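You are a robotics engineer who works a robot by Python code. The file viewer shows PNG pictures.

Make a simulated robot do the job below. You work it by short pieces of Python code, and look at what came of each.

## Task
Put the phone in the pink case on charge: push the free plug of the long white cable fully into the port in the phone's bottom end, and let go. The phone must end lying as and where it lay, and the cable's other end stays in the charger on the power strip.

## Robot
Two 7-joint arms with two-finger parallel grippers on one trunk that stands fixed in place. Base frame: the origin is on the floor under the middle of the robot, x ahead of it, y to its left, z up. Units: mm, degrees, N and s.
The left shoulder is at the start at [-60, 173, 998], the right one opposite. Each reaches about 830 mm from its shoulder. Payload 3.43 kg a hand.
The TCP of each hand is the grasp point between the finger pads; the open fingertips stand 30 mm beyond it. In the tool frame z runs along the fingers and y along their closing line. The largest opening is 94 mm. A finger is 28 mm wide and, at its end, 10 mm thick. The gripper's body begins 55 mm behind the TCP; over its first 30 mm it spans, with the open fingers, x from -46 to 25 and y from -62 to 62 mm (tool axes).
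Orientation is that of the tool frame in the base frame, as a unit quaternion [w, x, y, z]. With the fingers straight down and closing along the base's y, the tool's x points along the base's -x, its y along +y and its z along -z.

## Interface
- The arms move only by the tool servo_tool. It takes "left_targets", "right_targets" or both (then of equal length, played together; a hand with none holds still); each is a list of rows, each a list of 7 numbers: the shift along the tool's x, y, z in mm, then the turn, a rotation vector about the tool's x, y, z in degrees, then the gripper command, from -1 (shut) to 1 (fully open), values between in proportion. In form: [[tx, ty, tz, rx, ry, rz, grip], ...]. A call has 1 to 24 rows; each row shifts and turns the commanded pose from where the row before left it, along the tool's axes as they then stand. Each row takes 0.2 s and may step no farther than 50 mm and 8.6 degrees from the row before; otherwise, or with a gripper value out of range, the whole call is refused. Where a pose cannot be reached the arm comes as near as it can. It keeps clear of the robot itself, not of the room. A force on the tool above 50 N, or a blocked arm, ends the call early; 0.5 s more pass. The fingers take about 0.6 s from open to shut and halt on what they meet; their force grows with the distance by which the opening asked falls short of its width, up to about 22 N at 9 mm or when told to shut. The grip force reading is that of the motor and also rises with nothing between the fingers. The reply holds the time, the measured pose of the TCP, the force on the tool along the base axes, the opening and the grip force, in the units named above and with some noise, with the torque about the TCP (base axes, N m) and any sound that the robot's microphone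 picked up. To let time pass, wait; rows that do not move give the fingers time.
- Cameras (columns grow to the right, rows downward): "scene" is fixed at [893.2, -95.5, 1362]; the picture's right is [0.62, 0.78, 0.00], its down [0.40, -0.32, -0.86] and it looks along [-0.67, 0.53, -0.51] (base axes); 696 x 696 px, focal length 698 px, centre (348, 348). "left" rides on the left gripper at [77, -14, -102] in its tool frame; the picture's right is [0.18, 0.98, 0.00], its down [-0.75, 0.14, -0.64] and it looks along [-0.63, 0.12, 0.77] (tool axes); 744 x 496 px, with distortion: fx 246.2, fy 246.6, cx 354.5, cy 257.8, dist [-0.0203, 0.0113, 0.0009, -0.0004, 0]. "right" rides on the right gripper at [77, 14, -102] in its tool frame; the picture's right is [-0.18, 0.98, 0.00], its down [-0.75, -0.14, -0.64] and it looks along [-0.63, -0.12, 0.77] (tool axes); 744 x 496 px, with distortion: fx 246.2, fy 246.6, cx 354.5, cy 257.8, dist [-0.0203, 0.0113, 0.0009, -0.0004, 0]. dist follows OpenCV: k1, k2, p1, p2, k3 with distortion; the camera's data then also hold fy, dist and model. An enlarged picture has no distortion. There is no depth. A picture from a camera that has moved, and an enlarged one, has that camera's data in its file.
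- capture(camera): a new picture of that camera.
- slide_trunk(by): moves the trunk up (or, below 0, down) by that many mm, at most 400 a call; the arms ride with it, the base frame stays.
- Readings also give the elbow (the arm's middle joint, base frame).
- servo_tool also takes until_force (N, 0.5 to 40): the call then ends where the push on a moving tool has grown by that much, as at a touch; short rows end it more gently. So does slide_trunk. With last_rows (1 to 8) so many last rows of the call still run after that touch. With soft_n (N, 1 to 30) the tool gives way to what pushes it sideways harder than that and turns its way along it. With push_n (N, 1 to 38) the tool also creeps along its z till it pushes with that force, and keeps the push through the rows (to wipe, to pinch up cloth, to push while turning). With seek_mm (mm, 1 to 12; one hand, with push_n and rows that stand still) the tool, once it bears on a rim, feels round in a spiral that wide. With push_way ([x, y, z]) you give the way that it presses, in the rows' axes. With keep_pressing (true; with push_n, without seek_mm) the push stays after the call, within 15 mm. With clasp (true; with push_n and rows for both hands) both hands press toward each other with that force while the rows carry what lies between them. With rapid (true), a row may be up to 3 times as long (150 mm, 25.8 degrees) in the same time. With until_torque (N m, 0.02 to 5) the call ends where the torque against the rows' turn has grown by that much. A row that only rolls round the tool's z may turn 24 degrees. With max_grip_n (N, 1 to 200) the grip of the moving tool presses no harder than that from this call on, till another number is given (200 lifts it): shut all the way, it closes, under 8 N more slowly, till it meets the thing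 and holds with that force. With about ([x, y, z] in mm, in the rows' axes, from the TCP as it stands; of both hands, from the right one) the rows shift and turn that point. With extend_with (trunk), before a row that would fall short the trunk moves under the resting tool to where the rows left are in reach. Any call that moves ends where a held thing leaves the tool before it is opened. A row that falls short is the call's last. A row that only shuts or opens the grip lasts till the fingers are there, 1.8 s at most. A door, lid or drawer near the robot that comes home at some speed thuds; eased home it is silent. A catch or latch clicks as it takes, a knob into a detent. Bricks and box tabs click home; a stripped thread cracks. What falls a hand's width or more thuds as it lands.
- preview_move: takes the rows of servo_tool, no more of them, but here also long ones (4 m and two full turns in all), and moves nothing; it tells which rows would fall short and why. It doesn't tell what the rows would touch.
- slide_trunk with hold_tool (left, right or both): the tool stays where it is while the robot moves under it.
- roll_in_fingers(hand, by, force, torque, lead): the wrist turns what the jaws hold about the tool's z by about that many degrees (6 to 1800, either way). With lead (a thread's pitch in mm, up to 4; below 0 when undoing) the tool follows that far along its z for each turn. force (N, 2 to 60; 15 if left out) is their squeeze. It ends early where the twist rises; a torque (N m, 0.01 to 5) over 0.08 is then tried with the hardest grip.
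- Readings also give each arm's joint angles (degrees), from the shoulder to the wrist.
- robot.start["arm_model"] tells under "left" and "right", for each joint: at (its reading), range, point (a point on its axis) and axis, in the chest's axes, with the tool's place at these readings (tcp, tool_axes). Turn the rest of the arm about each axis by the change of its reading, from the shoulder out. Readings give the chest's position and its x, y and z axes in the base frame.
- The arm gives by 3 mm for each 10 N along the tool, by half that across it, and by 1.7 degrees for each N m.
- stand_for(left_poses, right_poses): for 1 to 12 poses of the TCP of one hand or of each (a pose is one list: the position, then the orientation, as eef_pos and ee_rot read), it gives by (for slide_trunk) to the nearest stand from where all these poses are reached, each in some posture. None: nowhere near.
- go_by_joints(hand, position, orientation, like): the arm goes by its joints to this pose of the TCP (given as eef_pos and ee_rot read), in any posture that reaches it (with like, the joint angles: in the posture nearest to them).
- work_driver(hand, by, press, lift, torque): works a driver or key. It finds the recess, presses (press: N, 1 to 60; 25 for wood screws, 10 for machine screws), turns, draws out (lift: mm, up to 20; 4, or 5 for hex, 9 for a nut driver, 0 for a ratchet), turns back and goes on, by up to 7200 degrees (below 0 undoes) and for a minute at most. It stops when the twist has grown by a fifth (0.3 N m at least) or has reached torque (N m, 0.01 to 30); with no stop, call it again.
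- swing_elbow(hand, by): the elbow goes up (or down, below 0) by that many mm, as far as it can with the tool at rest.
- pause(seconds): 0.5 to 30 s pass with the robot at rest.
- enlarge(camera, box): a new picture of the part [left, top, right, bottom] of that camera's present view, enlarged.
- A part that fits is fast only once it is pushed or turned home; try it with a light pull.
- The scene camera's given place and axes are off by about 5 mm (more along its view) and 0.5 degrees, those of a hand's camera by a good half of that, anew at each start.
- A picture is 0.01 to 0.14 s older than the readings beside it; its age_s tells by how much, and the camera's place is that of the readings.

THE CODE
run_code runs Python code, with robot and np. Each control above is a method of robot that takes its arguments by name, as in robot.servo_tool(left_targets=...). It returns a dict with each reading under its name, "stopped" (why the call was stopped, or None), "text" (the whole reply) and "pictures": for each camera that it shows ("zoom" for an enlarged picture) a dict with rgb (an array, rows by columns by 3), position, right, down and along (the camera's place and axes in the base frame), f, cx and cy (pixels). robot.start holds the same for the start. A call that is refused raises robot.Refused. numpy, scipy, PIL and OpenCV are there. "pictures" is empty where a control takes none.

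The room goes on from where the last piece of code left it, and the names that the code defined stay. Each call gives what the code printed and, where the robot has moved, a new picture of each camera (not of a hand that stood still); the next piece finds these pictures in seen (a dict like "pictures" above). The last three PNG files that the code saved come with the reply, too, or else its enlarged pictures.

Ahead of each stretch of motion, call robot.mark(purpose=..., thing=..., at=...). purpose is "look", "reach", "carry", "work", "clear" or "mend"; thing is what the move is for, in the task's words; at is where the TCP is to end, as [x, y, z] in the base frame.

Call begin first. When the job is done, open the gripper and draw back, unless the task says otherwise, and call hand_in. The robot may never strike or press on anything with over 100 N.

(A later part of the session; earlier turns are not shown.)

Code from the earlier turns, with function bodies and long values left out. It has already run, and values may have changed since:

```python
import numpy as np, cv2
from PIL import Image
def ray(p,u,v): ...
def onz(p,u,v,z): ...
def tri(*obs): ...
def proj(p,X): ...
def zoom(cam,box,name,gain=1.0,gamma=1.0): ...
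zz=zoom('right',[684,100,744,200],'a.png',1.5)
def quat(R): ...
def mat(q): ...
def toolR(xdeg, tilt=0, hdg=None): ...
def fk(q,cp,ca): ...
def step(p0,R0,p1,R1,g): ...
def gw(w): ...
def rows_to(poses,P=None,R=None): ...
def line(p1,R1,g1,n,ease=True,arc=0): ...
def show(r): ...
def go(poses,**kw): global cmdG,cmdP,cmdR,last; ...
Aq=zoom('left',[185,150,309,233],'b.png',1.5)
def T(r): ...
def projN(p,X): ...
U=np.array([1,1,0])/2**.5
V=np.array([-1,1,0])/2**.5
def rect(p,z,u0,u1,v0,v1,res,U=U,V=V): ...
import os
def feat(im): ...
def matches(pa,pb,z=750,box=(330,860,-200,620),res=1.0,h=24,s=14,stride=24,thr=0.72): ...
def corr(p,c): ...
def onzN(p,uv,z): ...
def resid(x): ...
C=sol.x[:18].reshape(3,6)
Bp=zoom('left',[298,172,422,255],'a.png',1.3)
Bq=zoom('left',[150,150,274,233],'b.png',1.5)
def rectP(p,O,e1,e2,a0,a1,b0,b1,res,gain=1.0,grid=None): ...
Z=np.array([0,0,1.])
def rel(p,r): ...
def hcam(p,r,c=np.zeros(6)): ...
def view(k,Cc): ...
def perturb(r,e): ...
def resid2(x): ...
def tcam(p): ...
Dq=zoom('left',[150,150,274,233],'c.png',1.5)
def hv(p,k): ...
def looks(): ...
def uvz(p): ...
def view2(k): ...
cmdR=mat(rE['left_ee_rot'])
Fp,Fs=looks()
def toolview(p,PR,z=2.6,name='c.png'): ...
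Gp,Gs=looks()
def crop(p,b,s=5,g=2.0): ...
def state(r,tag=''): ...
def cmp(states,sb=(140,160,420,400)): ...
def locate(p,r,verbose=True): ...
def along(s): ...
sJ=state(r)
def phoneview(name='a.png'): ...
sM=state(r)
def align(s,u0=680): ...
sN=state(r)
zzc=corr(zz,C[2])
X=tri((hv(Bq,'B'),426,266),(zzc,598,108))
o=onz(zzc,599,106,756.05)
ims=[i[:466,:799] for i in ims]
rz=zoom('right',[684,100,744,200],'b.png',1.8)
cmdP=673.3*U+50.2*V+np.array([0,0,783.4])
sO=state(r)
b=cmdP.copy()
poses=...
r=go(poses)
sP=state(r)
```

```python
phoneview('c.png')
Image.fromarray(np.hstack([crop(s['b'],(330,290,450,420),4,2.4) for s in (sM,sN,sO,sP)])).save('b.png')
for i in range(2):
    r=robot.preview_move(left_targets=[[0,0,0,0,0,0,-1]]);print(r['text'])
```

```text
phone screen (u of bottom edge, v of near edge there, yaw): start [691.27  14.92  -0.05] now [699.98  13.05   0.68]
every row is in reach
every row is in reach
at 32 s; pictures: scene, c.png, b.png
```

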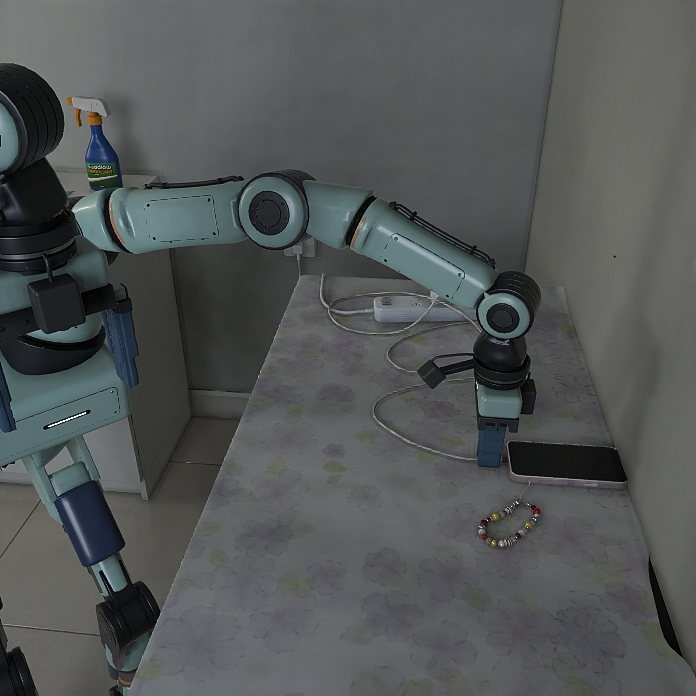

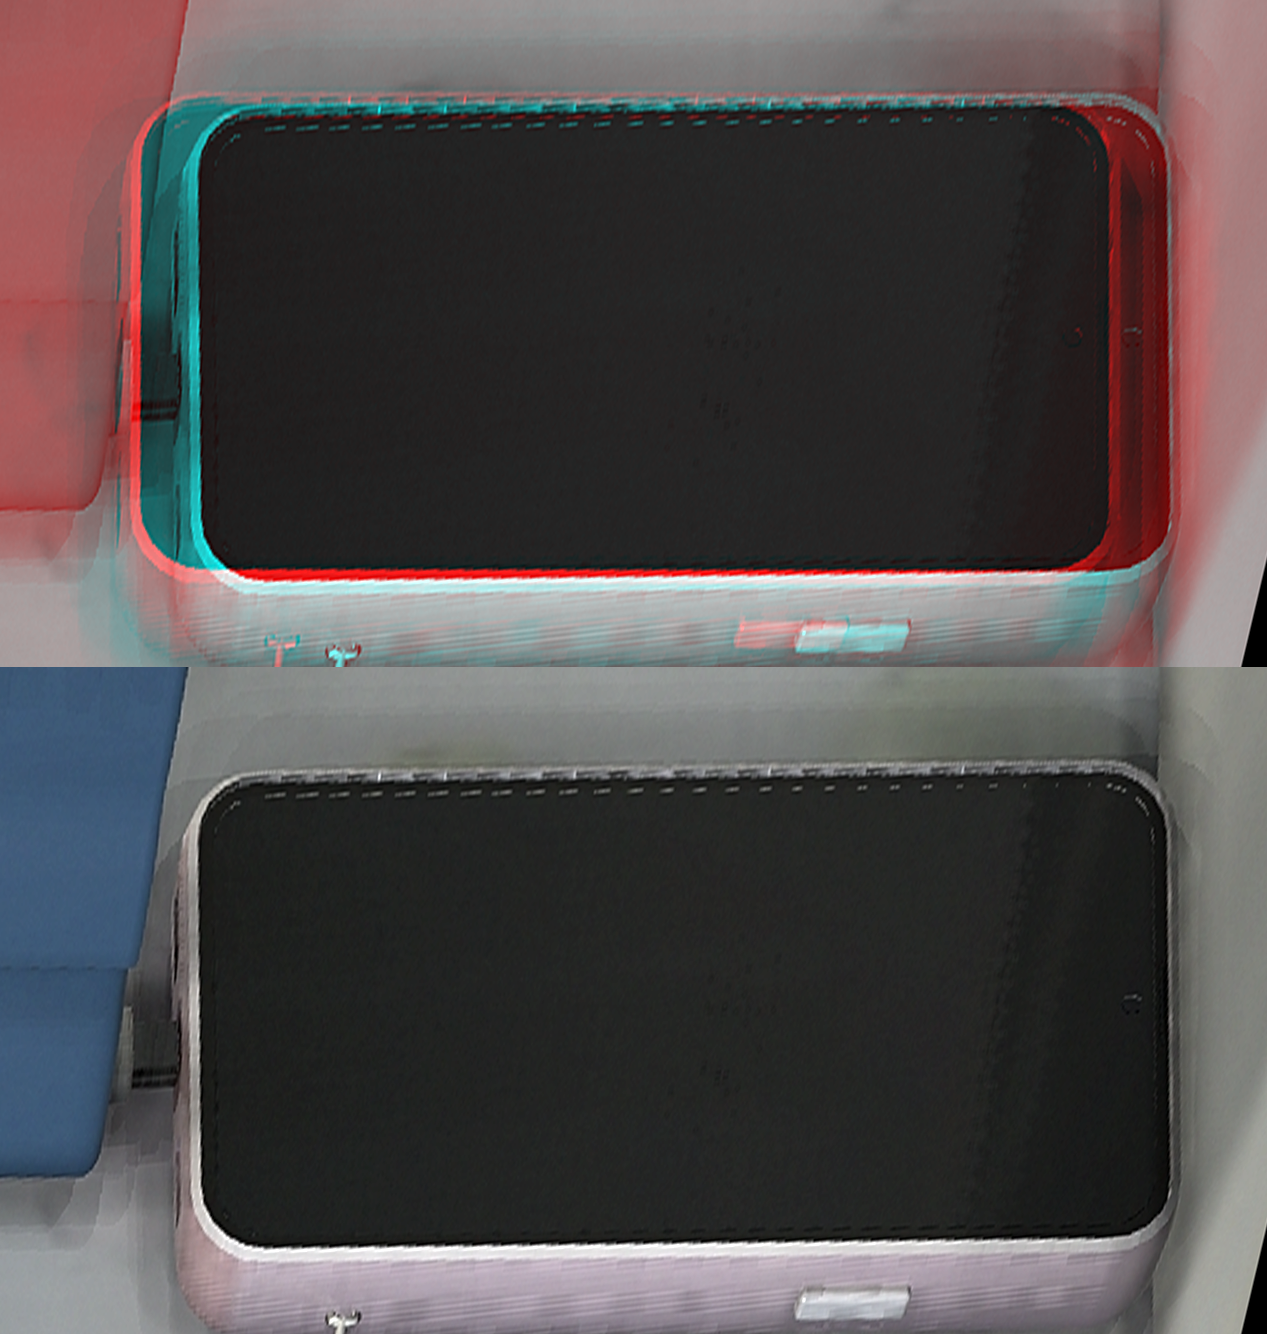

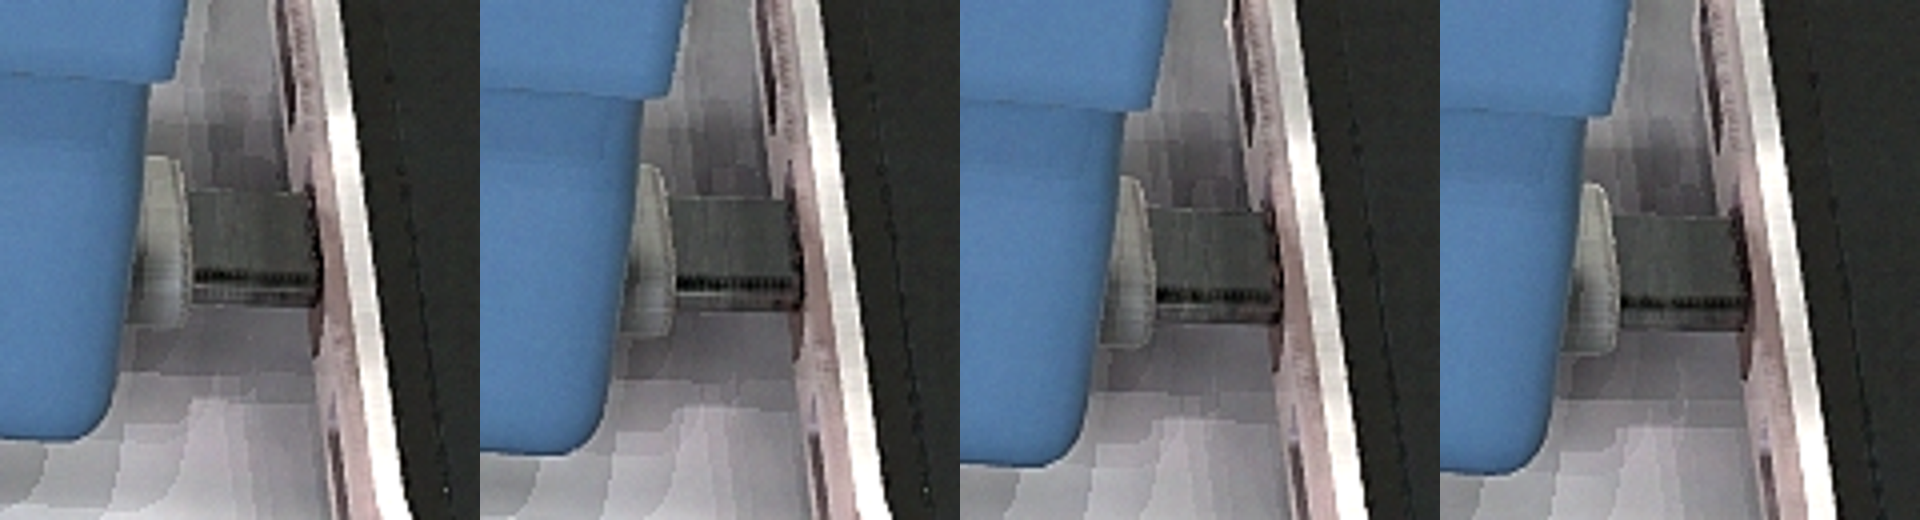

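```python
b=cmdP.copy()
poses=[(b+U*du+V*dv+np.array([0,0,dz]),cmdR,-1) for du,dv,dz in [(-1.0,0,-0.1),(-2.0,0,-0.35),(-2.5,0,-0.6),(-2.5,0,-0.6),(-2.5,0,-0.6),(-2.5,0,-0.6)]]
robot.mark(purpose='mend',thing='free plug of the long white cable',at=[float(a) for a in poses[-1][0]])
r=go(poses);print('F uvz',uvz(r['left_contact_force']))
sQ=state(r);phoneview('c.png');os.remove('c.png');align(sQ)
```

```text
t 33.7 stopped None pos [439.7, 510.1, 782.7] cmd [438.26 508.41 781.85] xdeg 225.18 z [-0.3   0.12] F [-0.3, 0.4, -0.2] M [-0.01, -0.01, 0.0] w 9.9 gf 12.2
   q [30.5, 52.5, -0.3, 43.0, -13.6, 67.5, 16.5] chest [-89.9, 0.7, 1002.4]
F uvz [ 0.07  0.49 -0.2 ]
locate n 420 err [-0.06 -0.88  0.44  0.01  0.05  0.04] uvz [670.95  49.21 783.14] tip h 1.95 res 0.06 xdeg 225.22 tilt [-0.35  0.13]
phone screen (u of bottom edge, v of near edge there, yaw): start [691.27  14.92  -0.05] now [700.08  13.03   0.67]
at 34 s; pictures: scene, a.png, b.png
```

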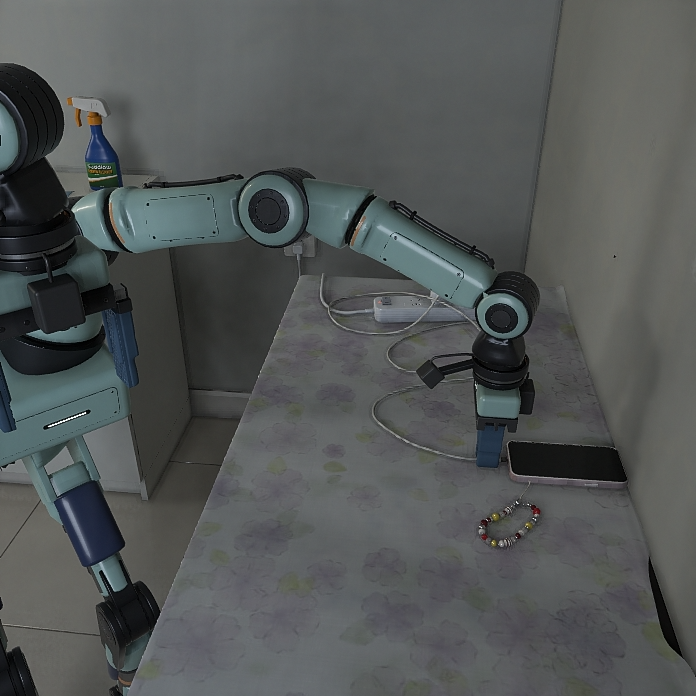

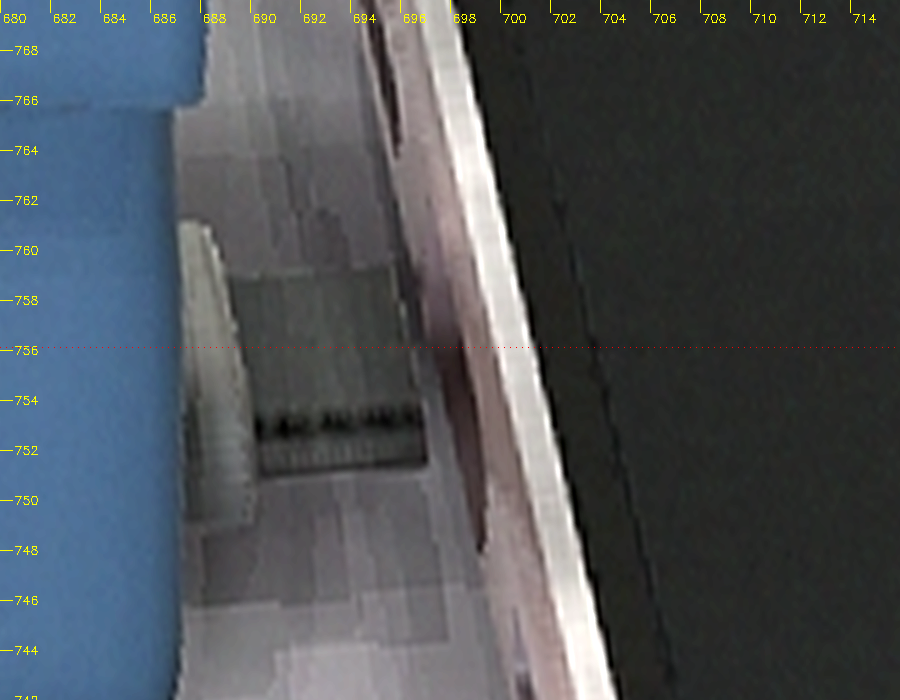

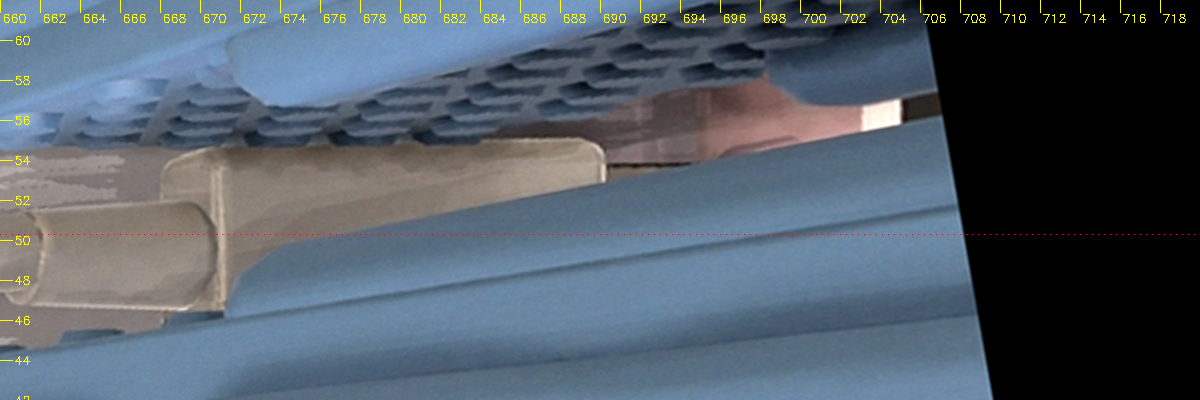

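```python
b=cmdP.copy()
poses=[(b+U*du+V*dv+np.array([0,0,dz]),cmdR,-1) for du,dv,dz in [(0.5,-0.5,0),(1.1,-0.8,0),(1.7,-0.8,0),(1.7,-0.8,0),(1.7,-0.8,0)]]
robot.mark(purpose='work',thing='free plug of the long white cable',at=[float(a) for a in 681*U+48.6*V+[0,0,783]])
r=go(poses);print('F uvz',uvz(r['left_contact_force']))
sR=state(r);align(sR)
```

```text
t 34.8 stopped None pos [440.4, 509.8, 782.5] cmd [440.03 509.05 781.85] xdeg 225.18 z [-0.3   0.12] F [-1.3, -1.5, 1.0] M [-0.03, 0.04, 0.01] w 9.9 gf 12.1
   q [30.5, 53.1, -0.3, 41.7, -13.5, 68.2, 16.3] chest [-90.0, 0.6, 1002.4]
F uvz [-1.98 -0.14  1.  ]
locate n 414 err [ 0.22  0.54  1.27 -0.03  0.05  0.02] uvz [672.43  49.3  783.77] tip h 2.57 res 0.07 xdeg 225.20 tilt [-0.35  0.09]
at 35 s; pictures: scene, a.png, b.png
```

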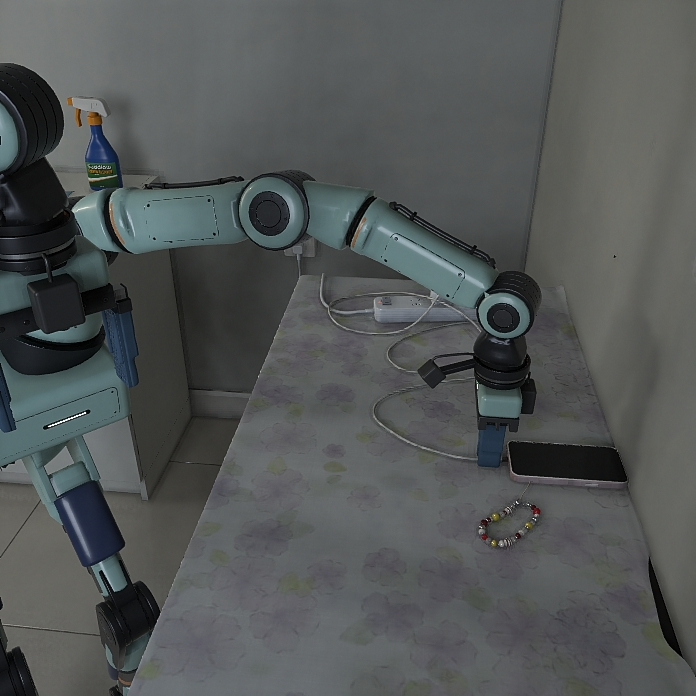

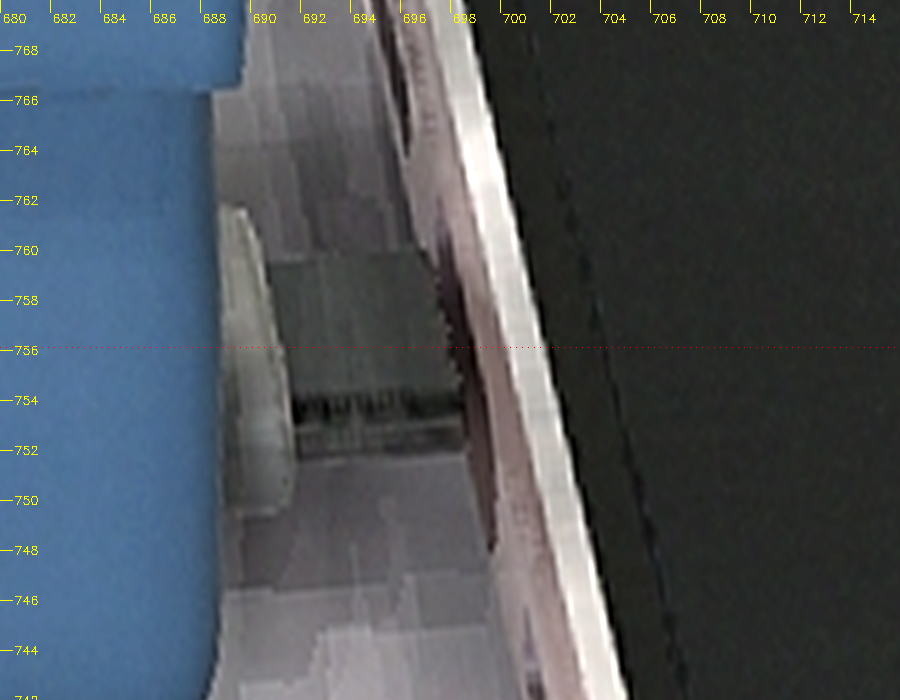

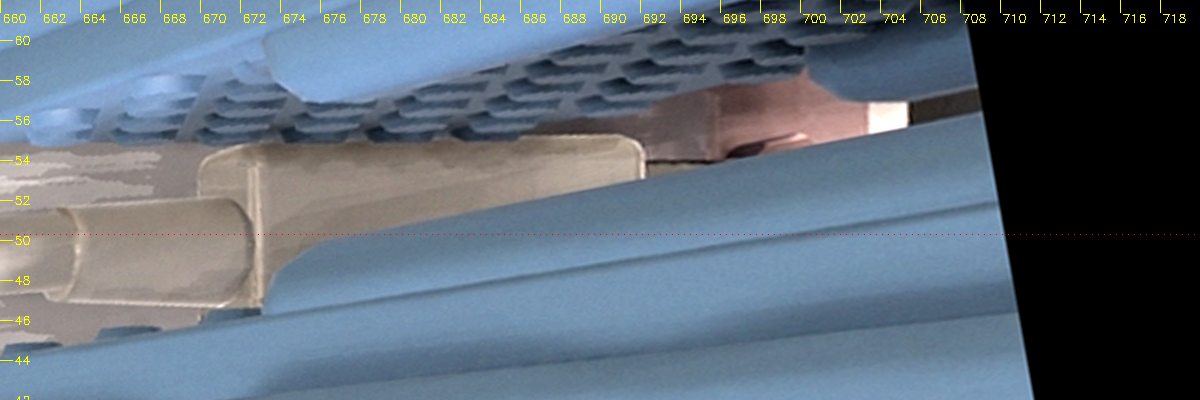

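```python
def rearface(p,x,zc=27.5):
    c=tcam(p)
    return rectP(c,np.array([x,0,0.]),np.array([0,1.,0]),np.array([0,0,-1.]),-7,7,-zc-8,-zc+8,0.035,2.4,2)
hz=robot.enlarge(camera='left',box=[325,200,389,243])['pictures']['zoom']
ims=[rearface(Bp,0.0,32),rearface(Fp,-0.2,30),rearface(Gp,-0.2,28),rearface(sJ['a'],-0.2,28),rearface(hz,0.2,28)]
ims=[i[:456,:400] for i in ims]
Image.fromarray(np.hstack(ims)).save('a.png')
def topface(p,z):
    return rectP(tcam(p),np.array([0,0,z]),np.array([-1.,0,0]),np.array([0,1.,0]),-12,28,-7,8,0.035,2.4,2)
Image.fromarray(np.vstack([topface(Fp,27.5),topface(Gp,25.3),topface(sJ['a'],25.3),topface(sR['a'],25.3)])).save('b.png')
```

```text
at 35 s; pictures: a.png, b.png
```

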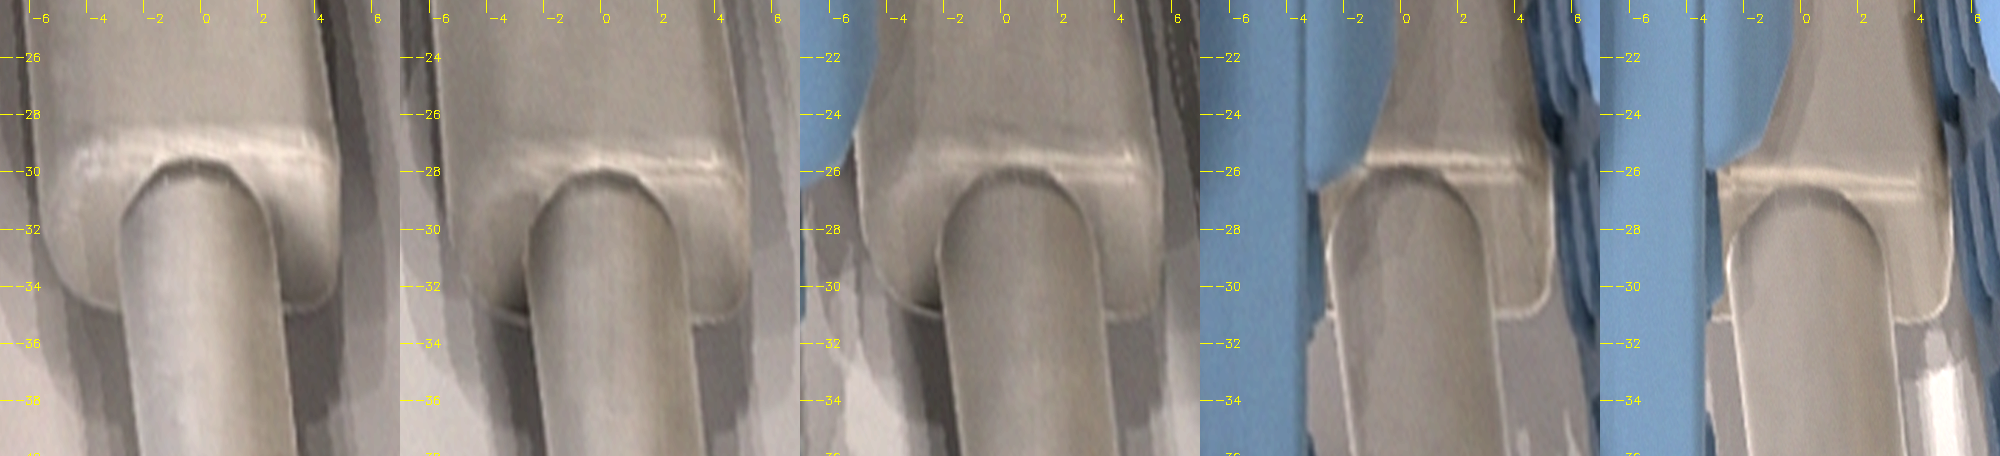

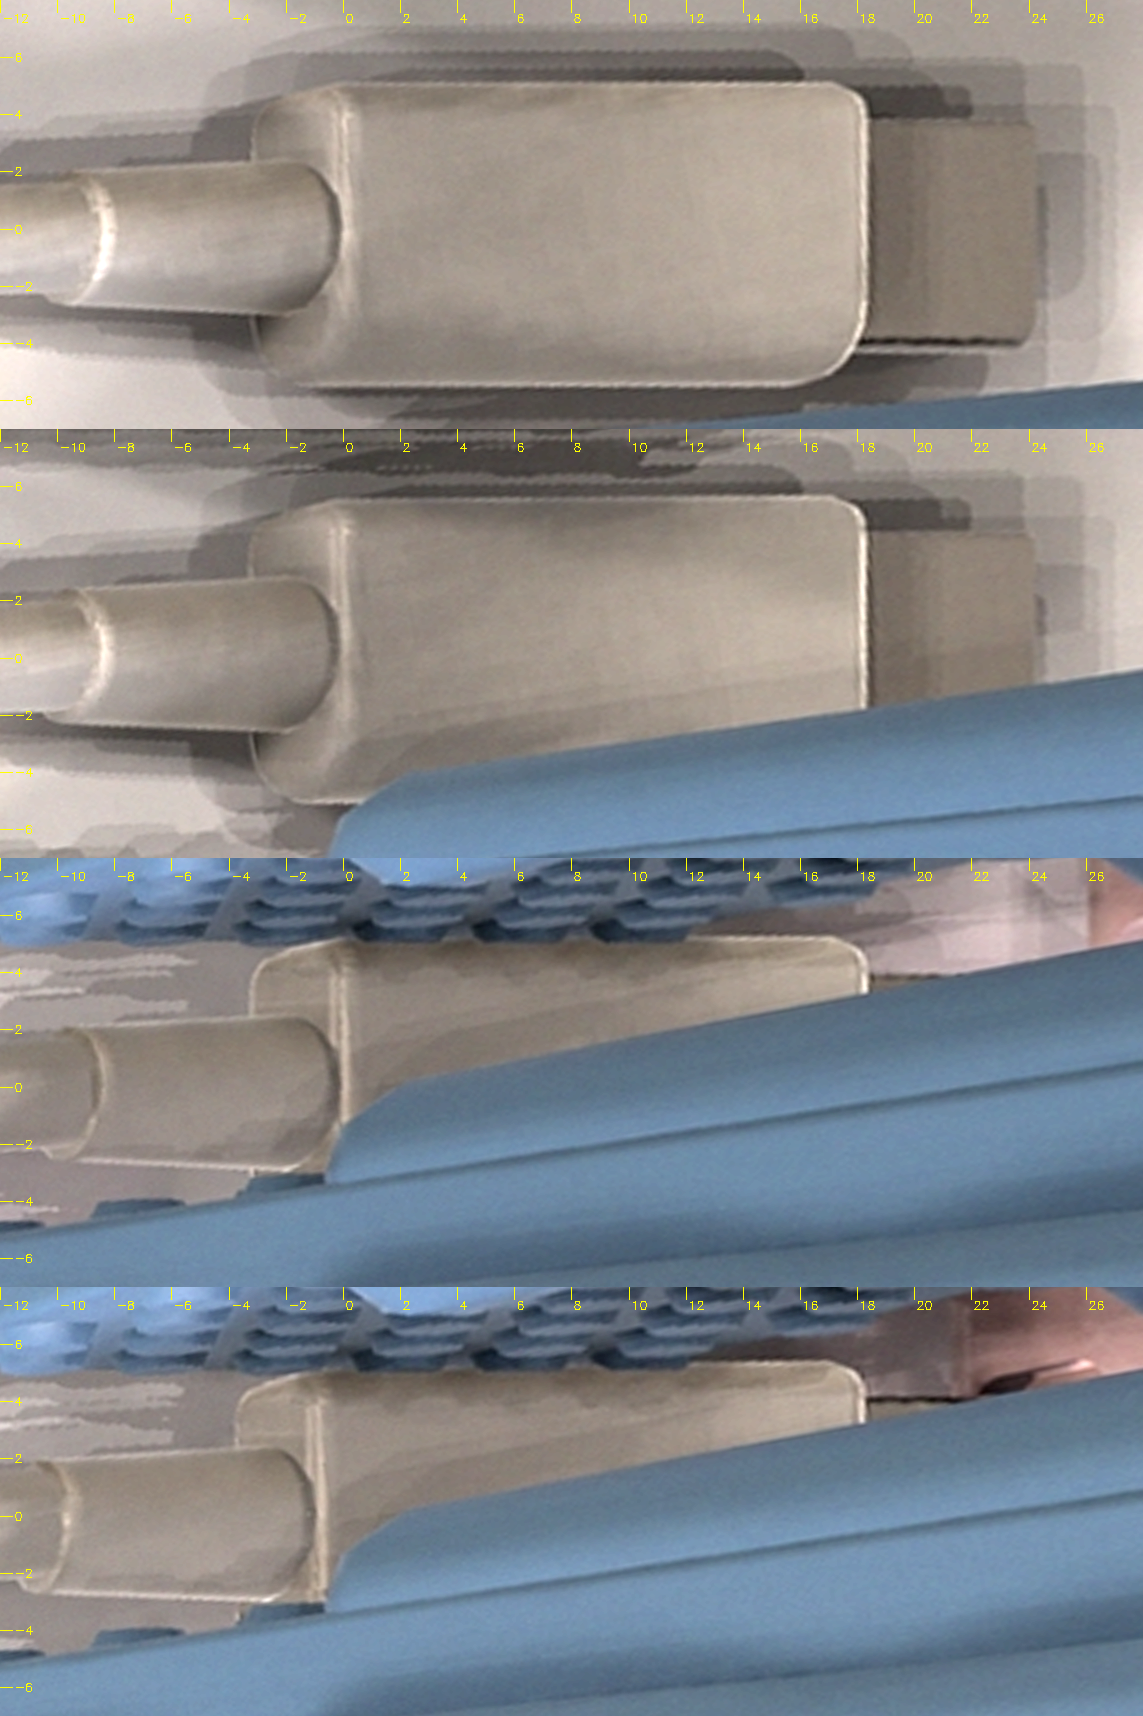

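```python
b=cmdP.copy()
seq=[(-1.5,0,0),(-3.2,-0.4,-0.2),(-4.5,-0.9,-0.5),(-4.2,-1.1,-0.6),(-3.4,-1.1,-0.6),(-2.6,-1.1,-0.6),(-2.0,-1.1,-0.6),(-2.0,-1.1,-0.6),(-2.0,-1.1,-0.6)]
poses=[(b+U*du+V*dv+np.array([0,0,dz]),cmdR,-1) for du,dv,dz in seq]
robot.mark(purpose='mend',thing='free plug of the long white cable',at=[float(a) for a in poses[-1][0]])
r=go(poses);print('F uvz',uvz(r['left_contact_force']),'cmd',uvz(cmdP))
sS=state(r);phoneview('c.png');os.remove('c.png');align(sS)
```

```text
t 36.7 stopped None pos [439.4, 506.3, 782.1] cmd [439.4  506.85 781.25] xdeg 225.18 z [-0.3   0.12] F [-0.8, -1.0, 1.1] M [0.01, 0.01, -0.03] w 9.9 gf 12.3
   q [30.3, 52.3, -0.4, 43.7, -13.6, 67.0, 16.8] chest [-89.9, 0.6, 1002.4]
F uvz [-1.27 -0.14  1.1 ] cmd [669.1   47.7  781.25]
locate n 430 err [0.27 0.68 0.11 0.01 0.01 0.02] uvz [669.38  47.59 782.21] tip h 1.01 res 0.07 xdeg 225.20 tilt [-0.31  0.13]
phone screen (u of bottom edge, v of near edge there, yaw): start [691.27  14.92  -0.05] now [700.28  12.97   0.7 ]
at 37 s; pictures: scene, left, a.png, b.png
```

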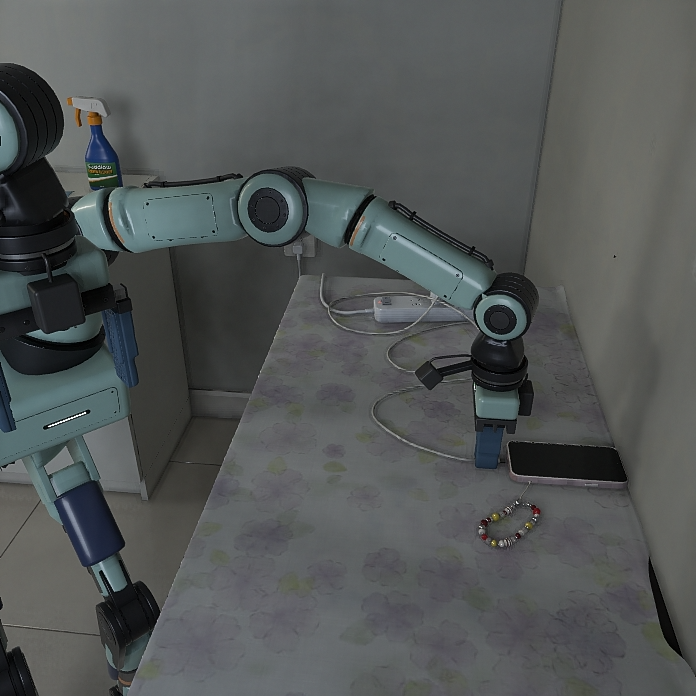

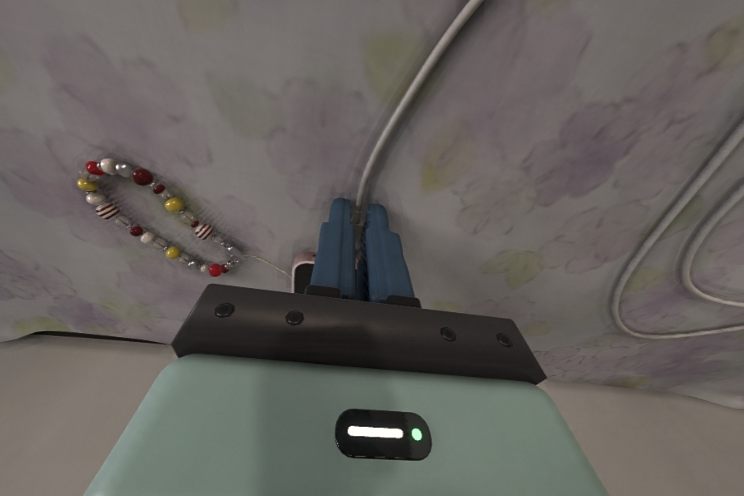

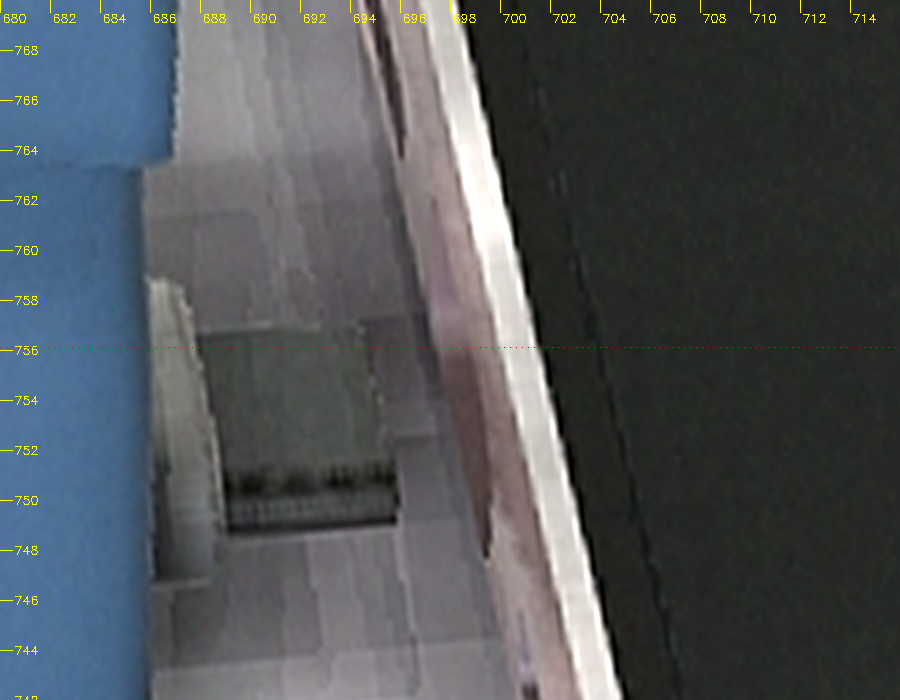

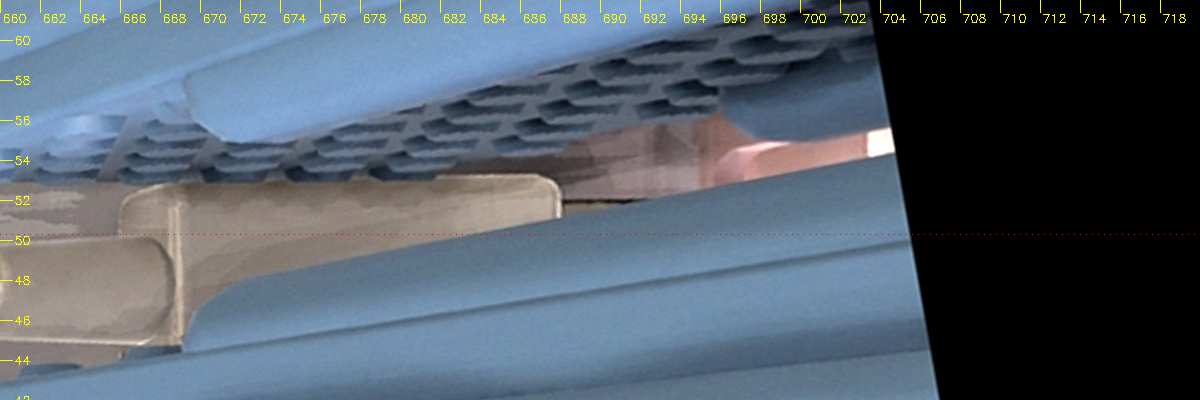

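```python
b=cmdP.copy()
seq=[(0.4,0.2,0.5),(0.8,0.4,1.0),(1.1,0.5,1.3),(1.1,0.5,1.3),(1.1,0.5,1.3)]
poses=[(b+U*du+V*dv+np.array([0,0,dz]),cmdR,-1) for du,dv,dz in seq]
robot.mark(purpose='work',thing='free plug of the long white cable',at=[float(a) for a in 681*U+48.4*V+[0,0,783.3]])
r=go(poses);print('F uvz',uvz(r['left_contact_force']),'cmd',uvz(cmdP))
sT=state(r);align(sT)
```

```text
t 37.8 stopped None pos [440.9, 509.6, 784.3] cmd [439.82 507.99 782.55] xdeg 225.18 z [-0.24  0.27] F [0.4, 0.0, 0.5] M [-0.01, 0.01, 0.03] w 9.9 gf 11.9
   q [30.3, 52.7, -0.4, 42.4, -13.6, 67.8, 16.5] chest [-89.9, 0.7, 1002.4]
F uvz [ 0.28 -0.28  0.5 ] cmd [670.2   48.2  782.55]
locate n 428 err [-0.12 -0.86 -0.19 -0.12  0.09  0.02] uvz [671.41  48.05 784.11] tip h 2.91 res 0.06 xdeg 225.20 tilt [-0.32  0.15]
at 38 s; pictures: scene, a.png, b.png
```

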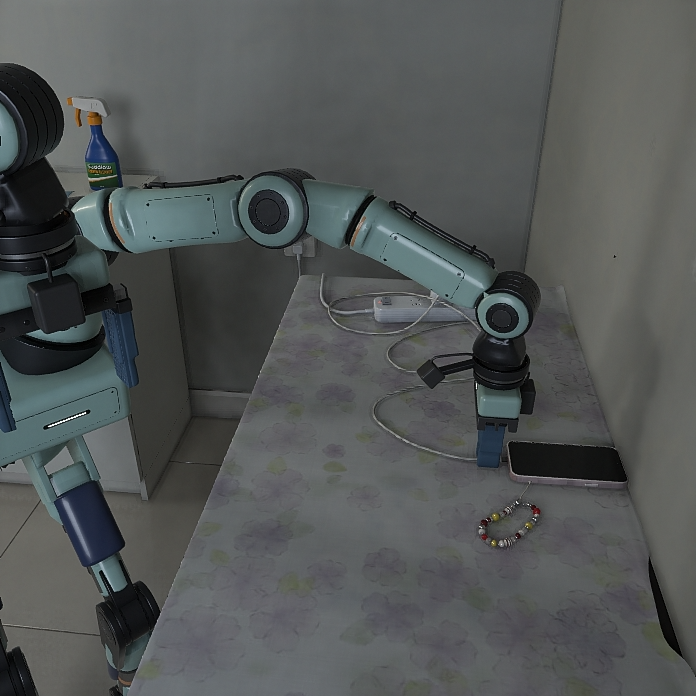

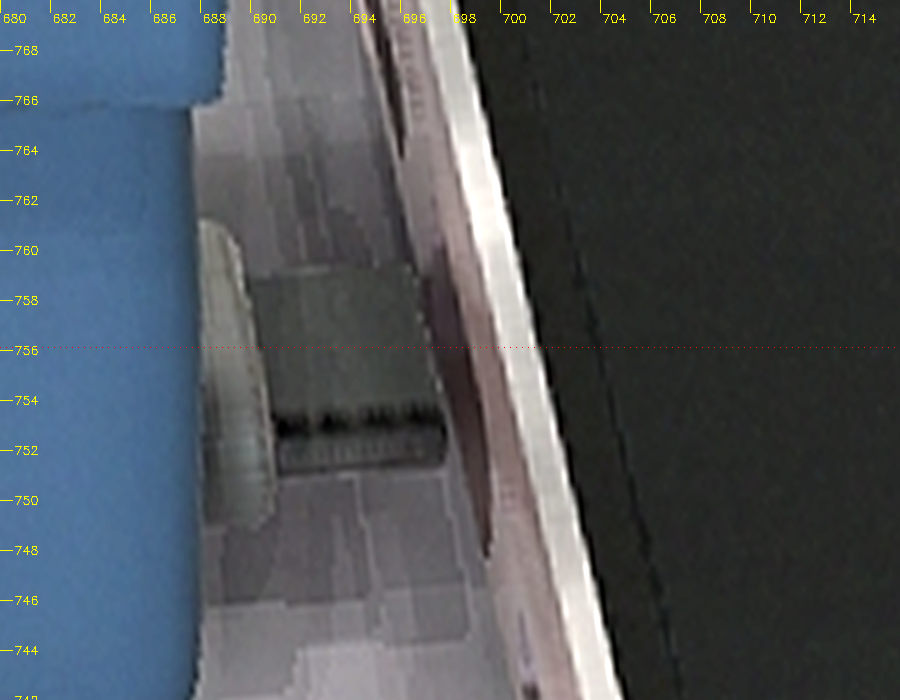

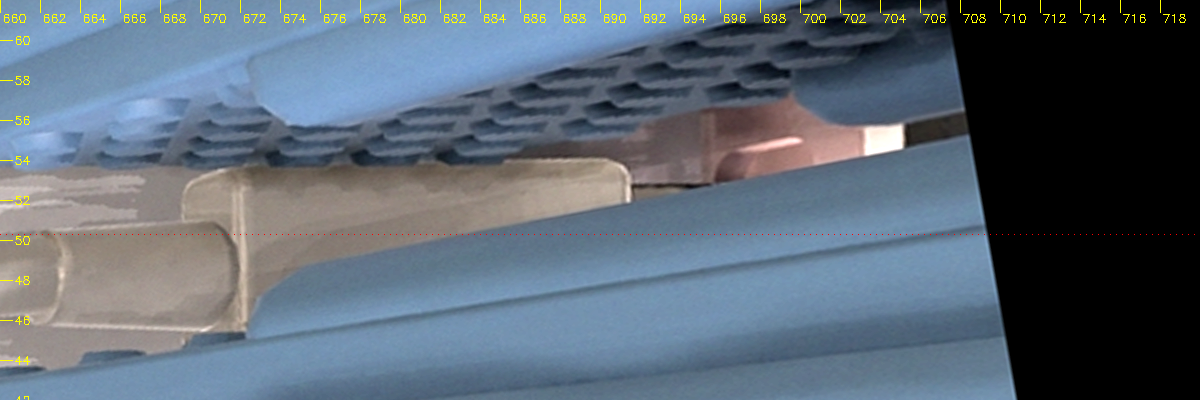

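```python
b=cmdP.copy()
seq=[(0,0,-0.45),(0,0,-0.85),(0.2,0,-0.85),(0.5,0,-0.85),(0.8,0,-0.95),(1.1,0,-1.1),(1.4,0,-1.2),(1.7,0,-1.05),(2.0,0,-0.9),(2.3,0,-0.85),(2.3,0,-0.85),(2.3,0,-0.85),(2.3,0,-0.85)]
poses=[(b+U*du+V*dv+np.array([0,0,dz]),cmdR,-1) for du,dv,dz in seq]
r=go(poses);print('F uvz',uvz(r['left_contact_force']),'cmd',uvz(cmdP))
sU=state(r);align(sU)
```

```text
t 40.8 stopped None pos [441.8, 510.3, 783.1] cmd [441.45 509.61 781.7 ] xdeg 225.18 z [-0.24  0.27] F [-0.7, -0.6, 1.5] M [0.0, 0.0, 0.03] w 9.9 gf 12.4
   q [30.4, 53.1, -0.4, 41.6, -13.5, 68.1, 16.4] chest [-89.9, 0.6, 1002.4]
F uvz [-0.92  0.07  1.5 ] cmd [672.5  48.2 781.7]
locate n 411 err [-0.4  -0.4   0.47 -0.11  0.07  0.01] uvz [672.67  48.44 783.57] tip h 2.37 res 0.06 xdeg 225.18 tilt [-0.3   0.16]
at 41 s; pictures: scene, a.png, b.png
```

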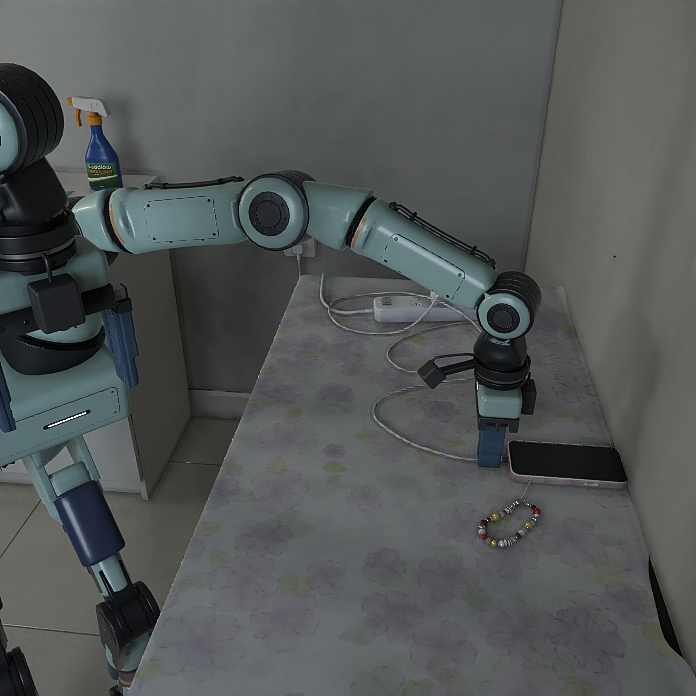

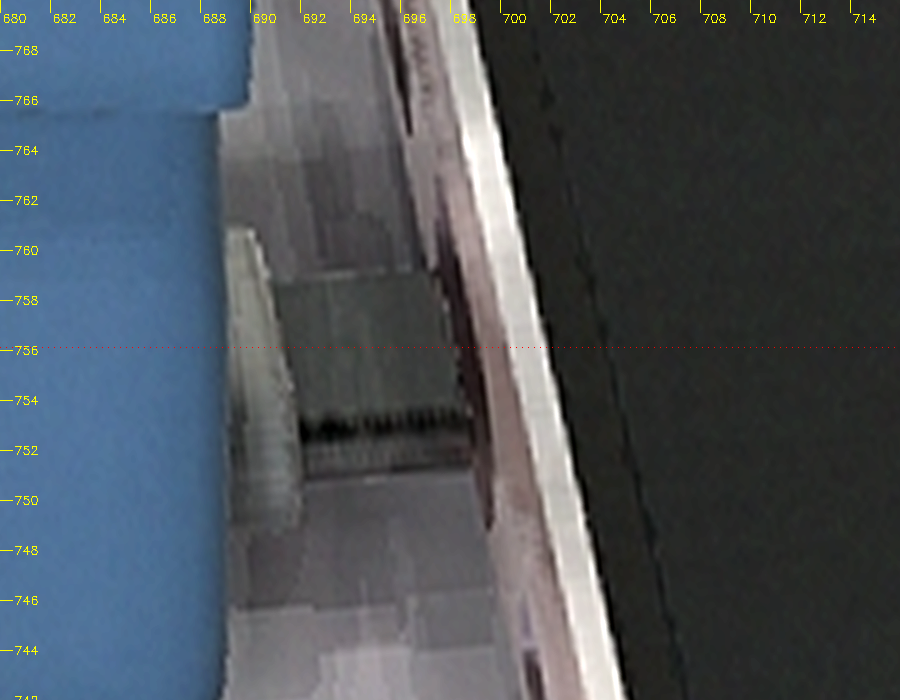

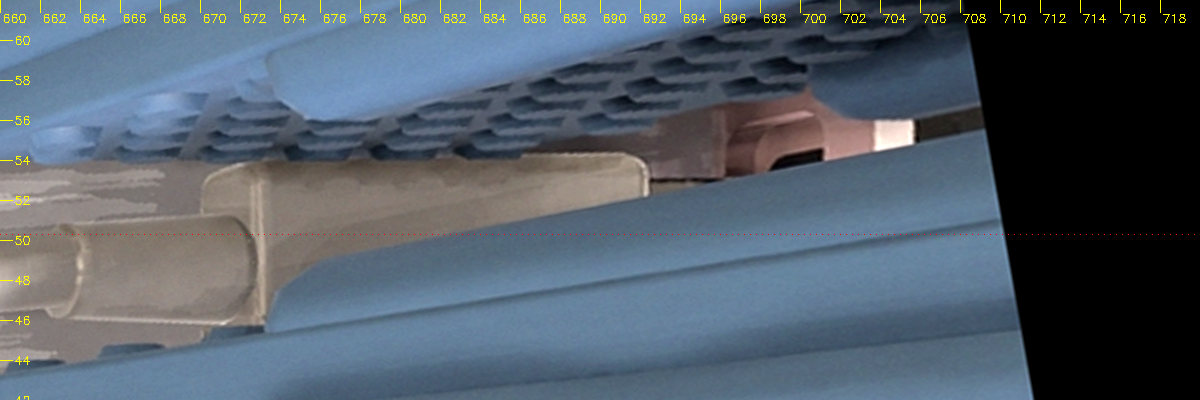

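```python
b=cmdP.copy()
seq=[(-0.6,0.3,0),(-1.0,0.8,0),(-1.0,1.1,0),(-1.0,1.1,0),(-1.0,1.1,0),(-1.0,1.1,0)]
poses=[(b+U*du+V*dv+np.array([0,0,dz]),cmdR,-1) for du,dv,dz in seq]
r=go(poses,max_grip_n=18);print('F uvz',uvz(r['left_contact_force']),'cmd',uvz(cmdP))
sV=state(r);cmp([sU,sV]);os.rename('a.png','c.png');align(sV)
```

```text
t 42.0 stopped None pos [441.0, 510.4, 781.9] cmd [439.96 509.68 781.7 ] xdeg 225.28 z [-0.24  0.27] F [-0.1, -0.3, 1.0] M [0.0, 0.02, 0.02] w 9.9 gf 17.6
   q [30.4, 53.1, -0.4, 42.0, -13.5, 67.8, 16.5] chest [-90.0, 0.7, 1002.4]
F uvz [-0.28 -0.14  1.  ] cmd [671.5  49.3 781.7]
locate n 406 err [-0.1  -0.55  0.78 -0.07  0.04 -0.07] uvz [672.28  48.76 782.68] tip h 1.48 res 0.05 xdeg 225.22 tilt [-0.28  0.2 ]
at 42 s; pictures: scene, c.png, a.png, b.png
```

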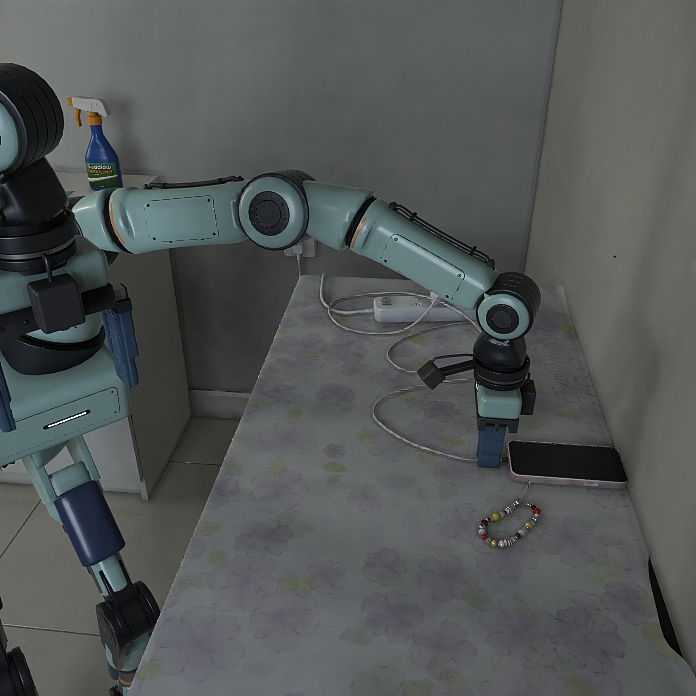

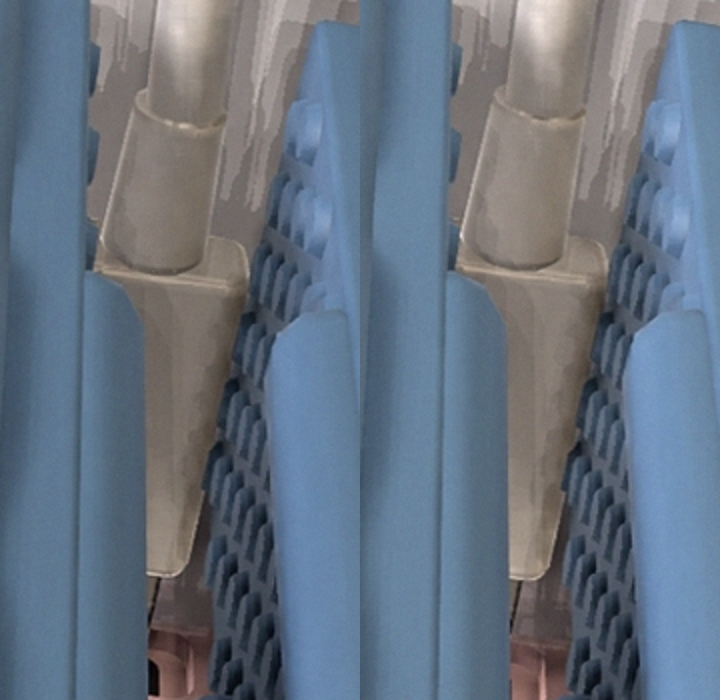

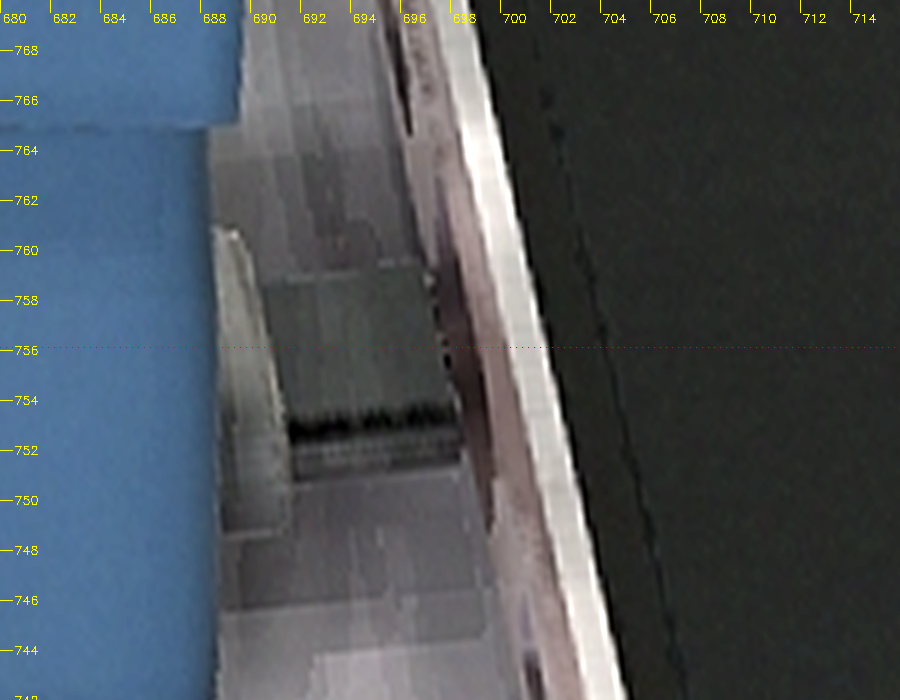

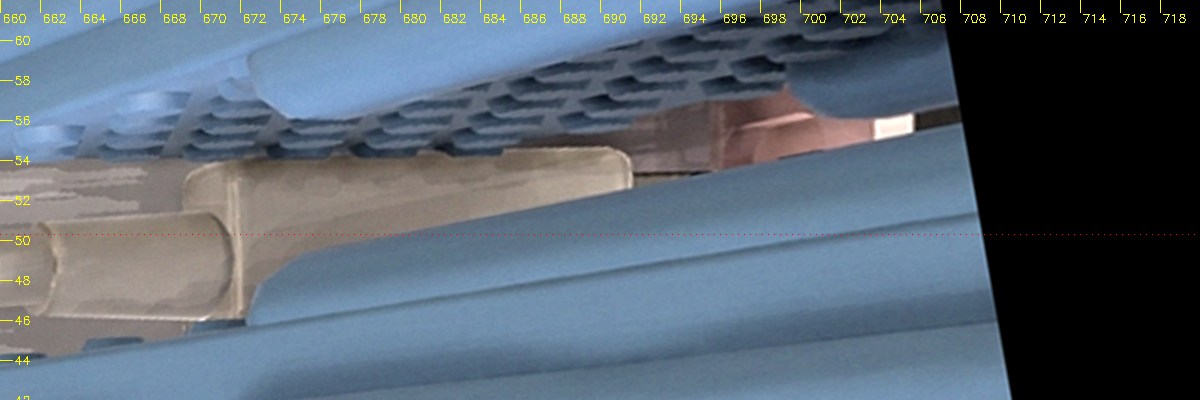

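```python
b=cmdP.copy()
seq=[(0.1,0.3,0.1),(0.4,0.45,0.1),(0.8,0.45,0.1),(1.3,0.45,0.1),(1.8,0.45,0.1),(2.3,0.45,0.1),(2.8,0.45,0.1),(2.8,0.45,0.1),(2.8,0.45,0.1),(2.8,0.45,0.1),(2.8,0.45,0.1)]
poses=[(b+U*du+V*dv+np.array([0,0,dz]),cmdR,-1) for du,dv,dz in seq]
r=go(poses);print('F uvz',uvz(r['left_contact_force']),'cmd',uvz(cmdP))
sW=state(r);cmp([sU,sV,sW]);os.rename('a.png','c.png');align(sW)
```

```text
t 44.3 stopped None pos [441.1, 511.5, 781.5] cmd [441.62 511.98 781.8 ] xdeg 225.29 z [-0.57 -0.11] F [-1.5, -3.2, 0.5] M [-0.04, 0.04, 0.0] w 9.9 gf 17.6
   q [30.6, 53.9, -0.3, 40.3, -13.4, 69.0, 16.0] chest [-90.1, 0.4, 1002.4]
F uvz [-3.32 -1.2   0.5 ] cmd [674.3   49.75 781.8 ]
locate n 400 err [ 0.1  -0.07  1.26  0.08 -0.11 -0.12] uvz [673.61  49.67 782.76] tip h 1.56 res 0.06 xdeg 225.16 tilt [-0.46 -0.04]
at 44 s; pictures: scene, c.png, a.png, b.png
```

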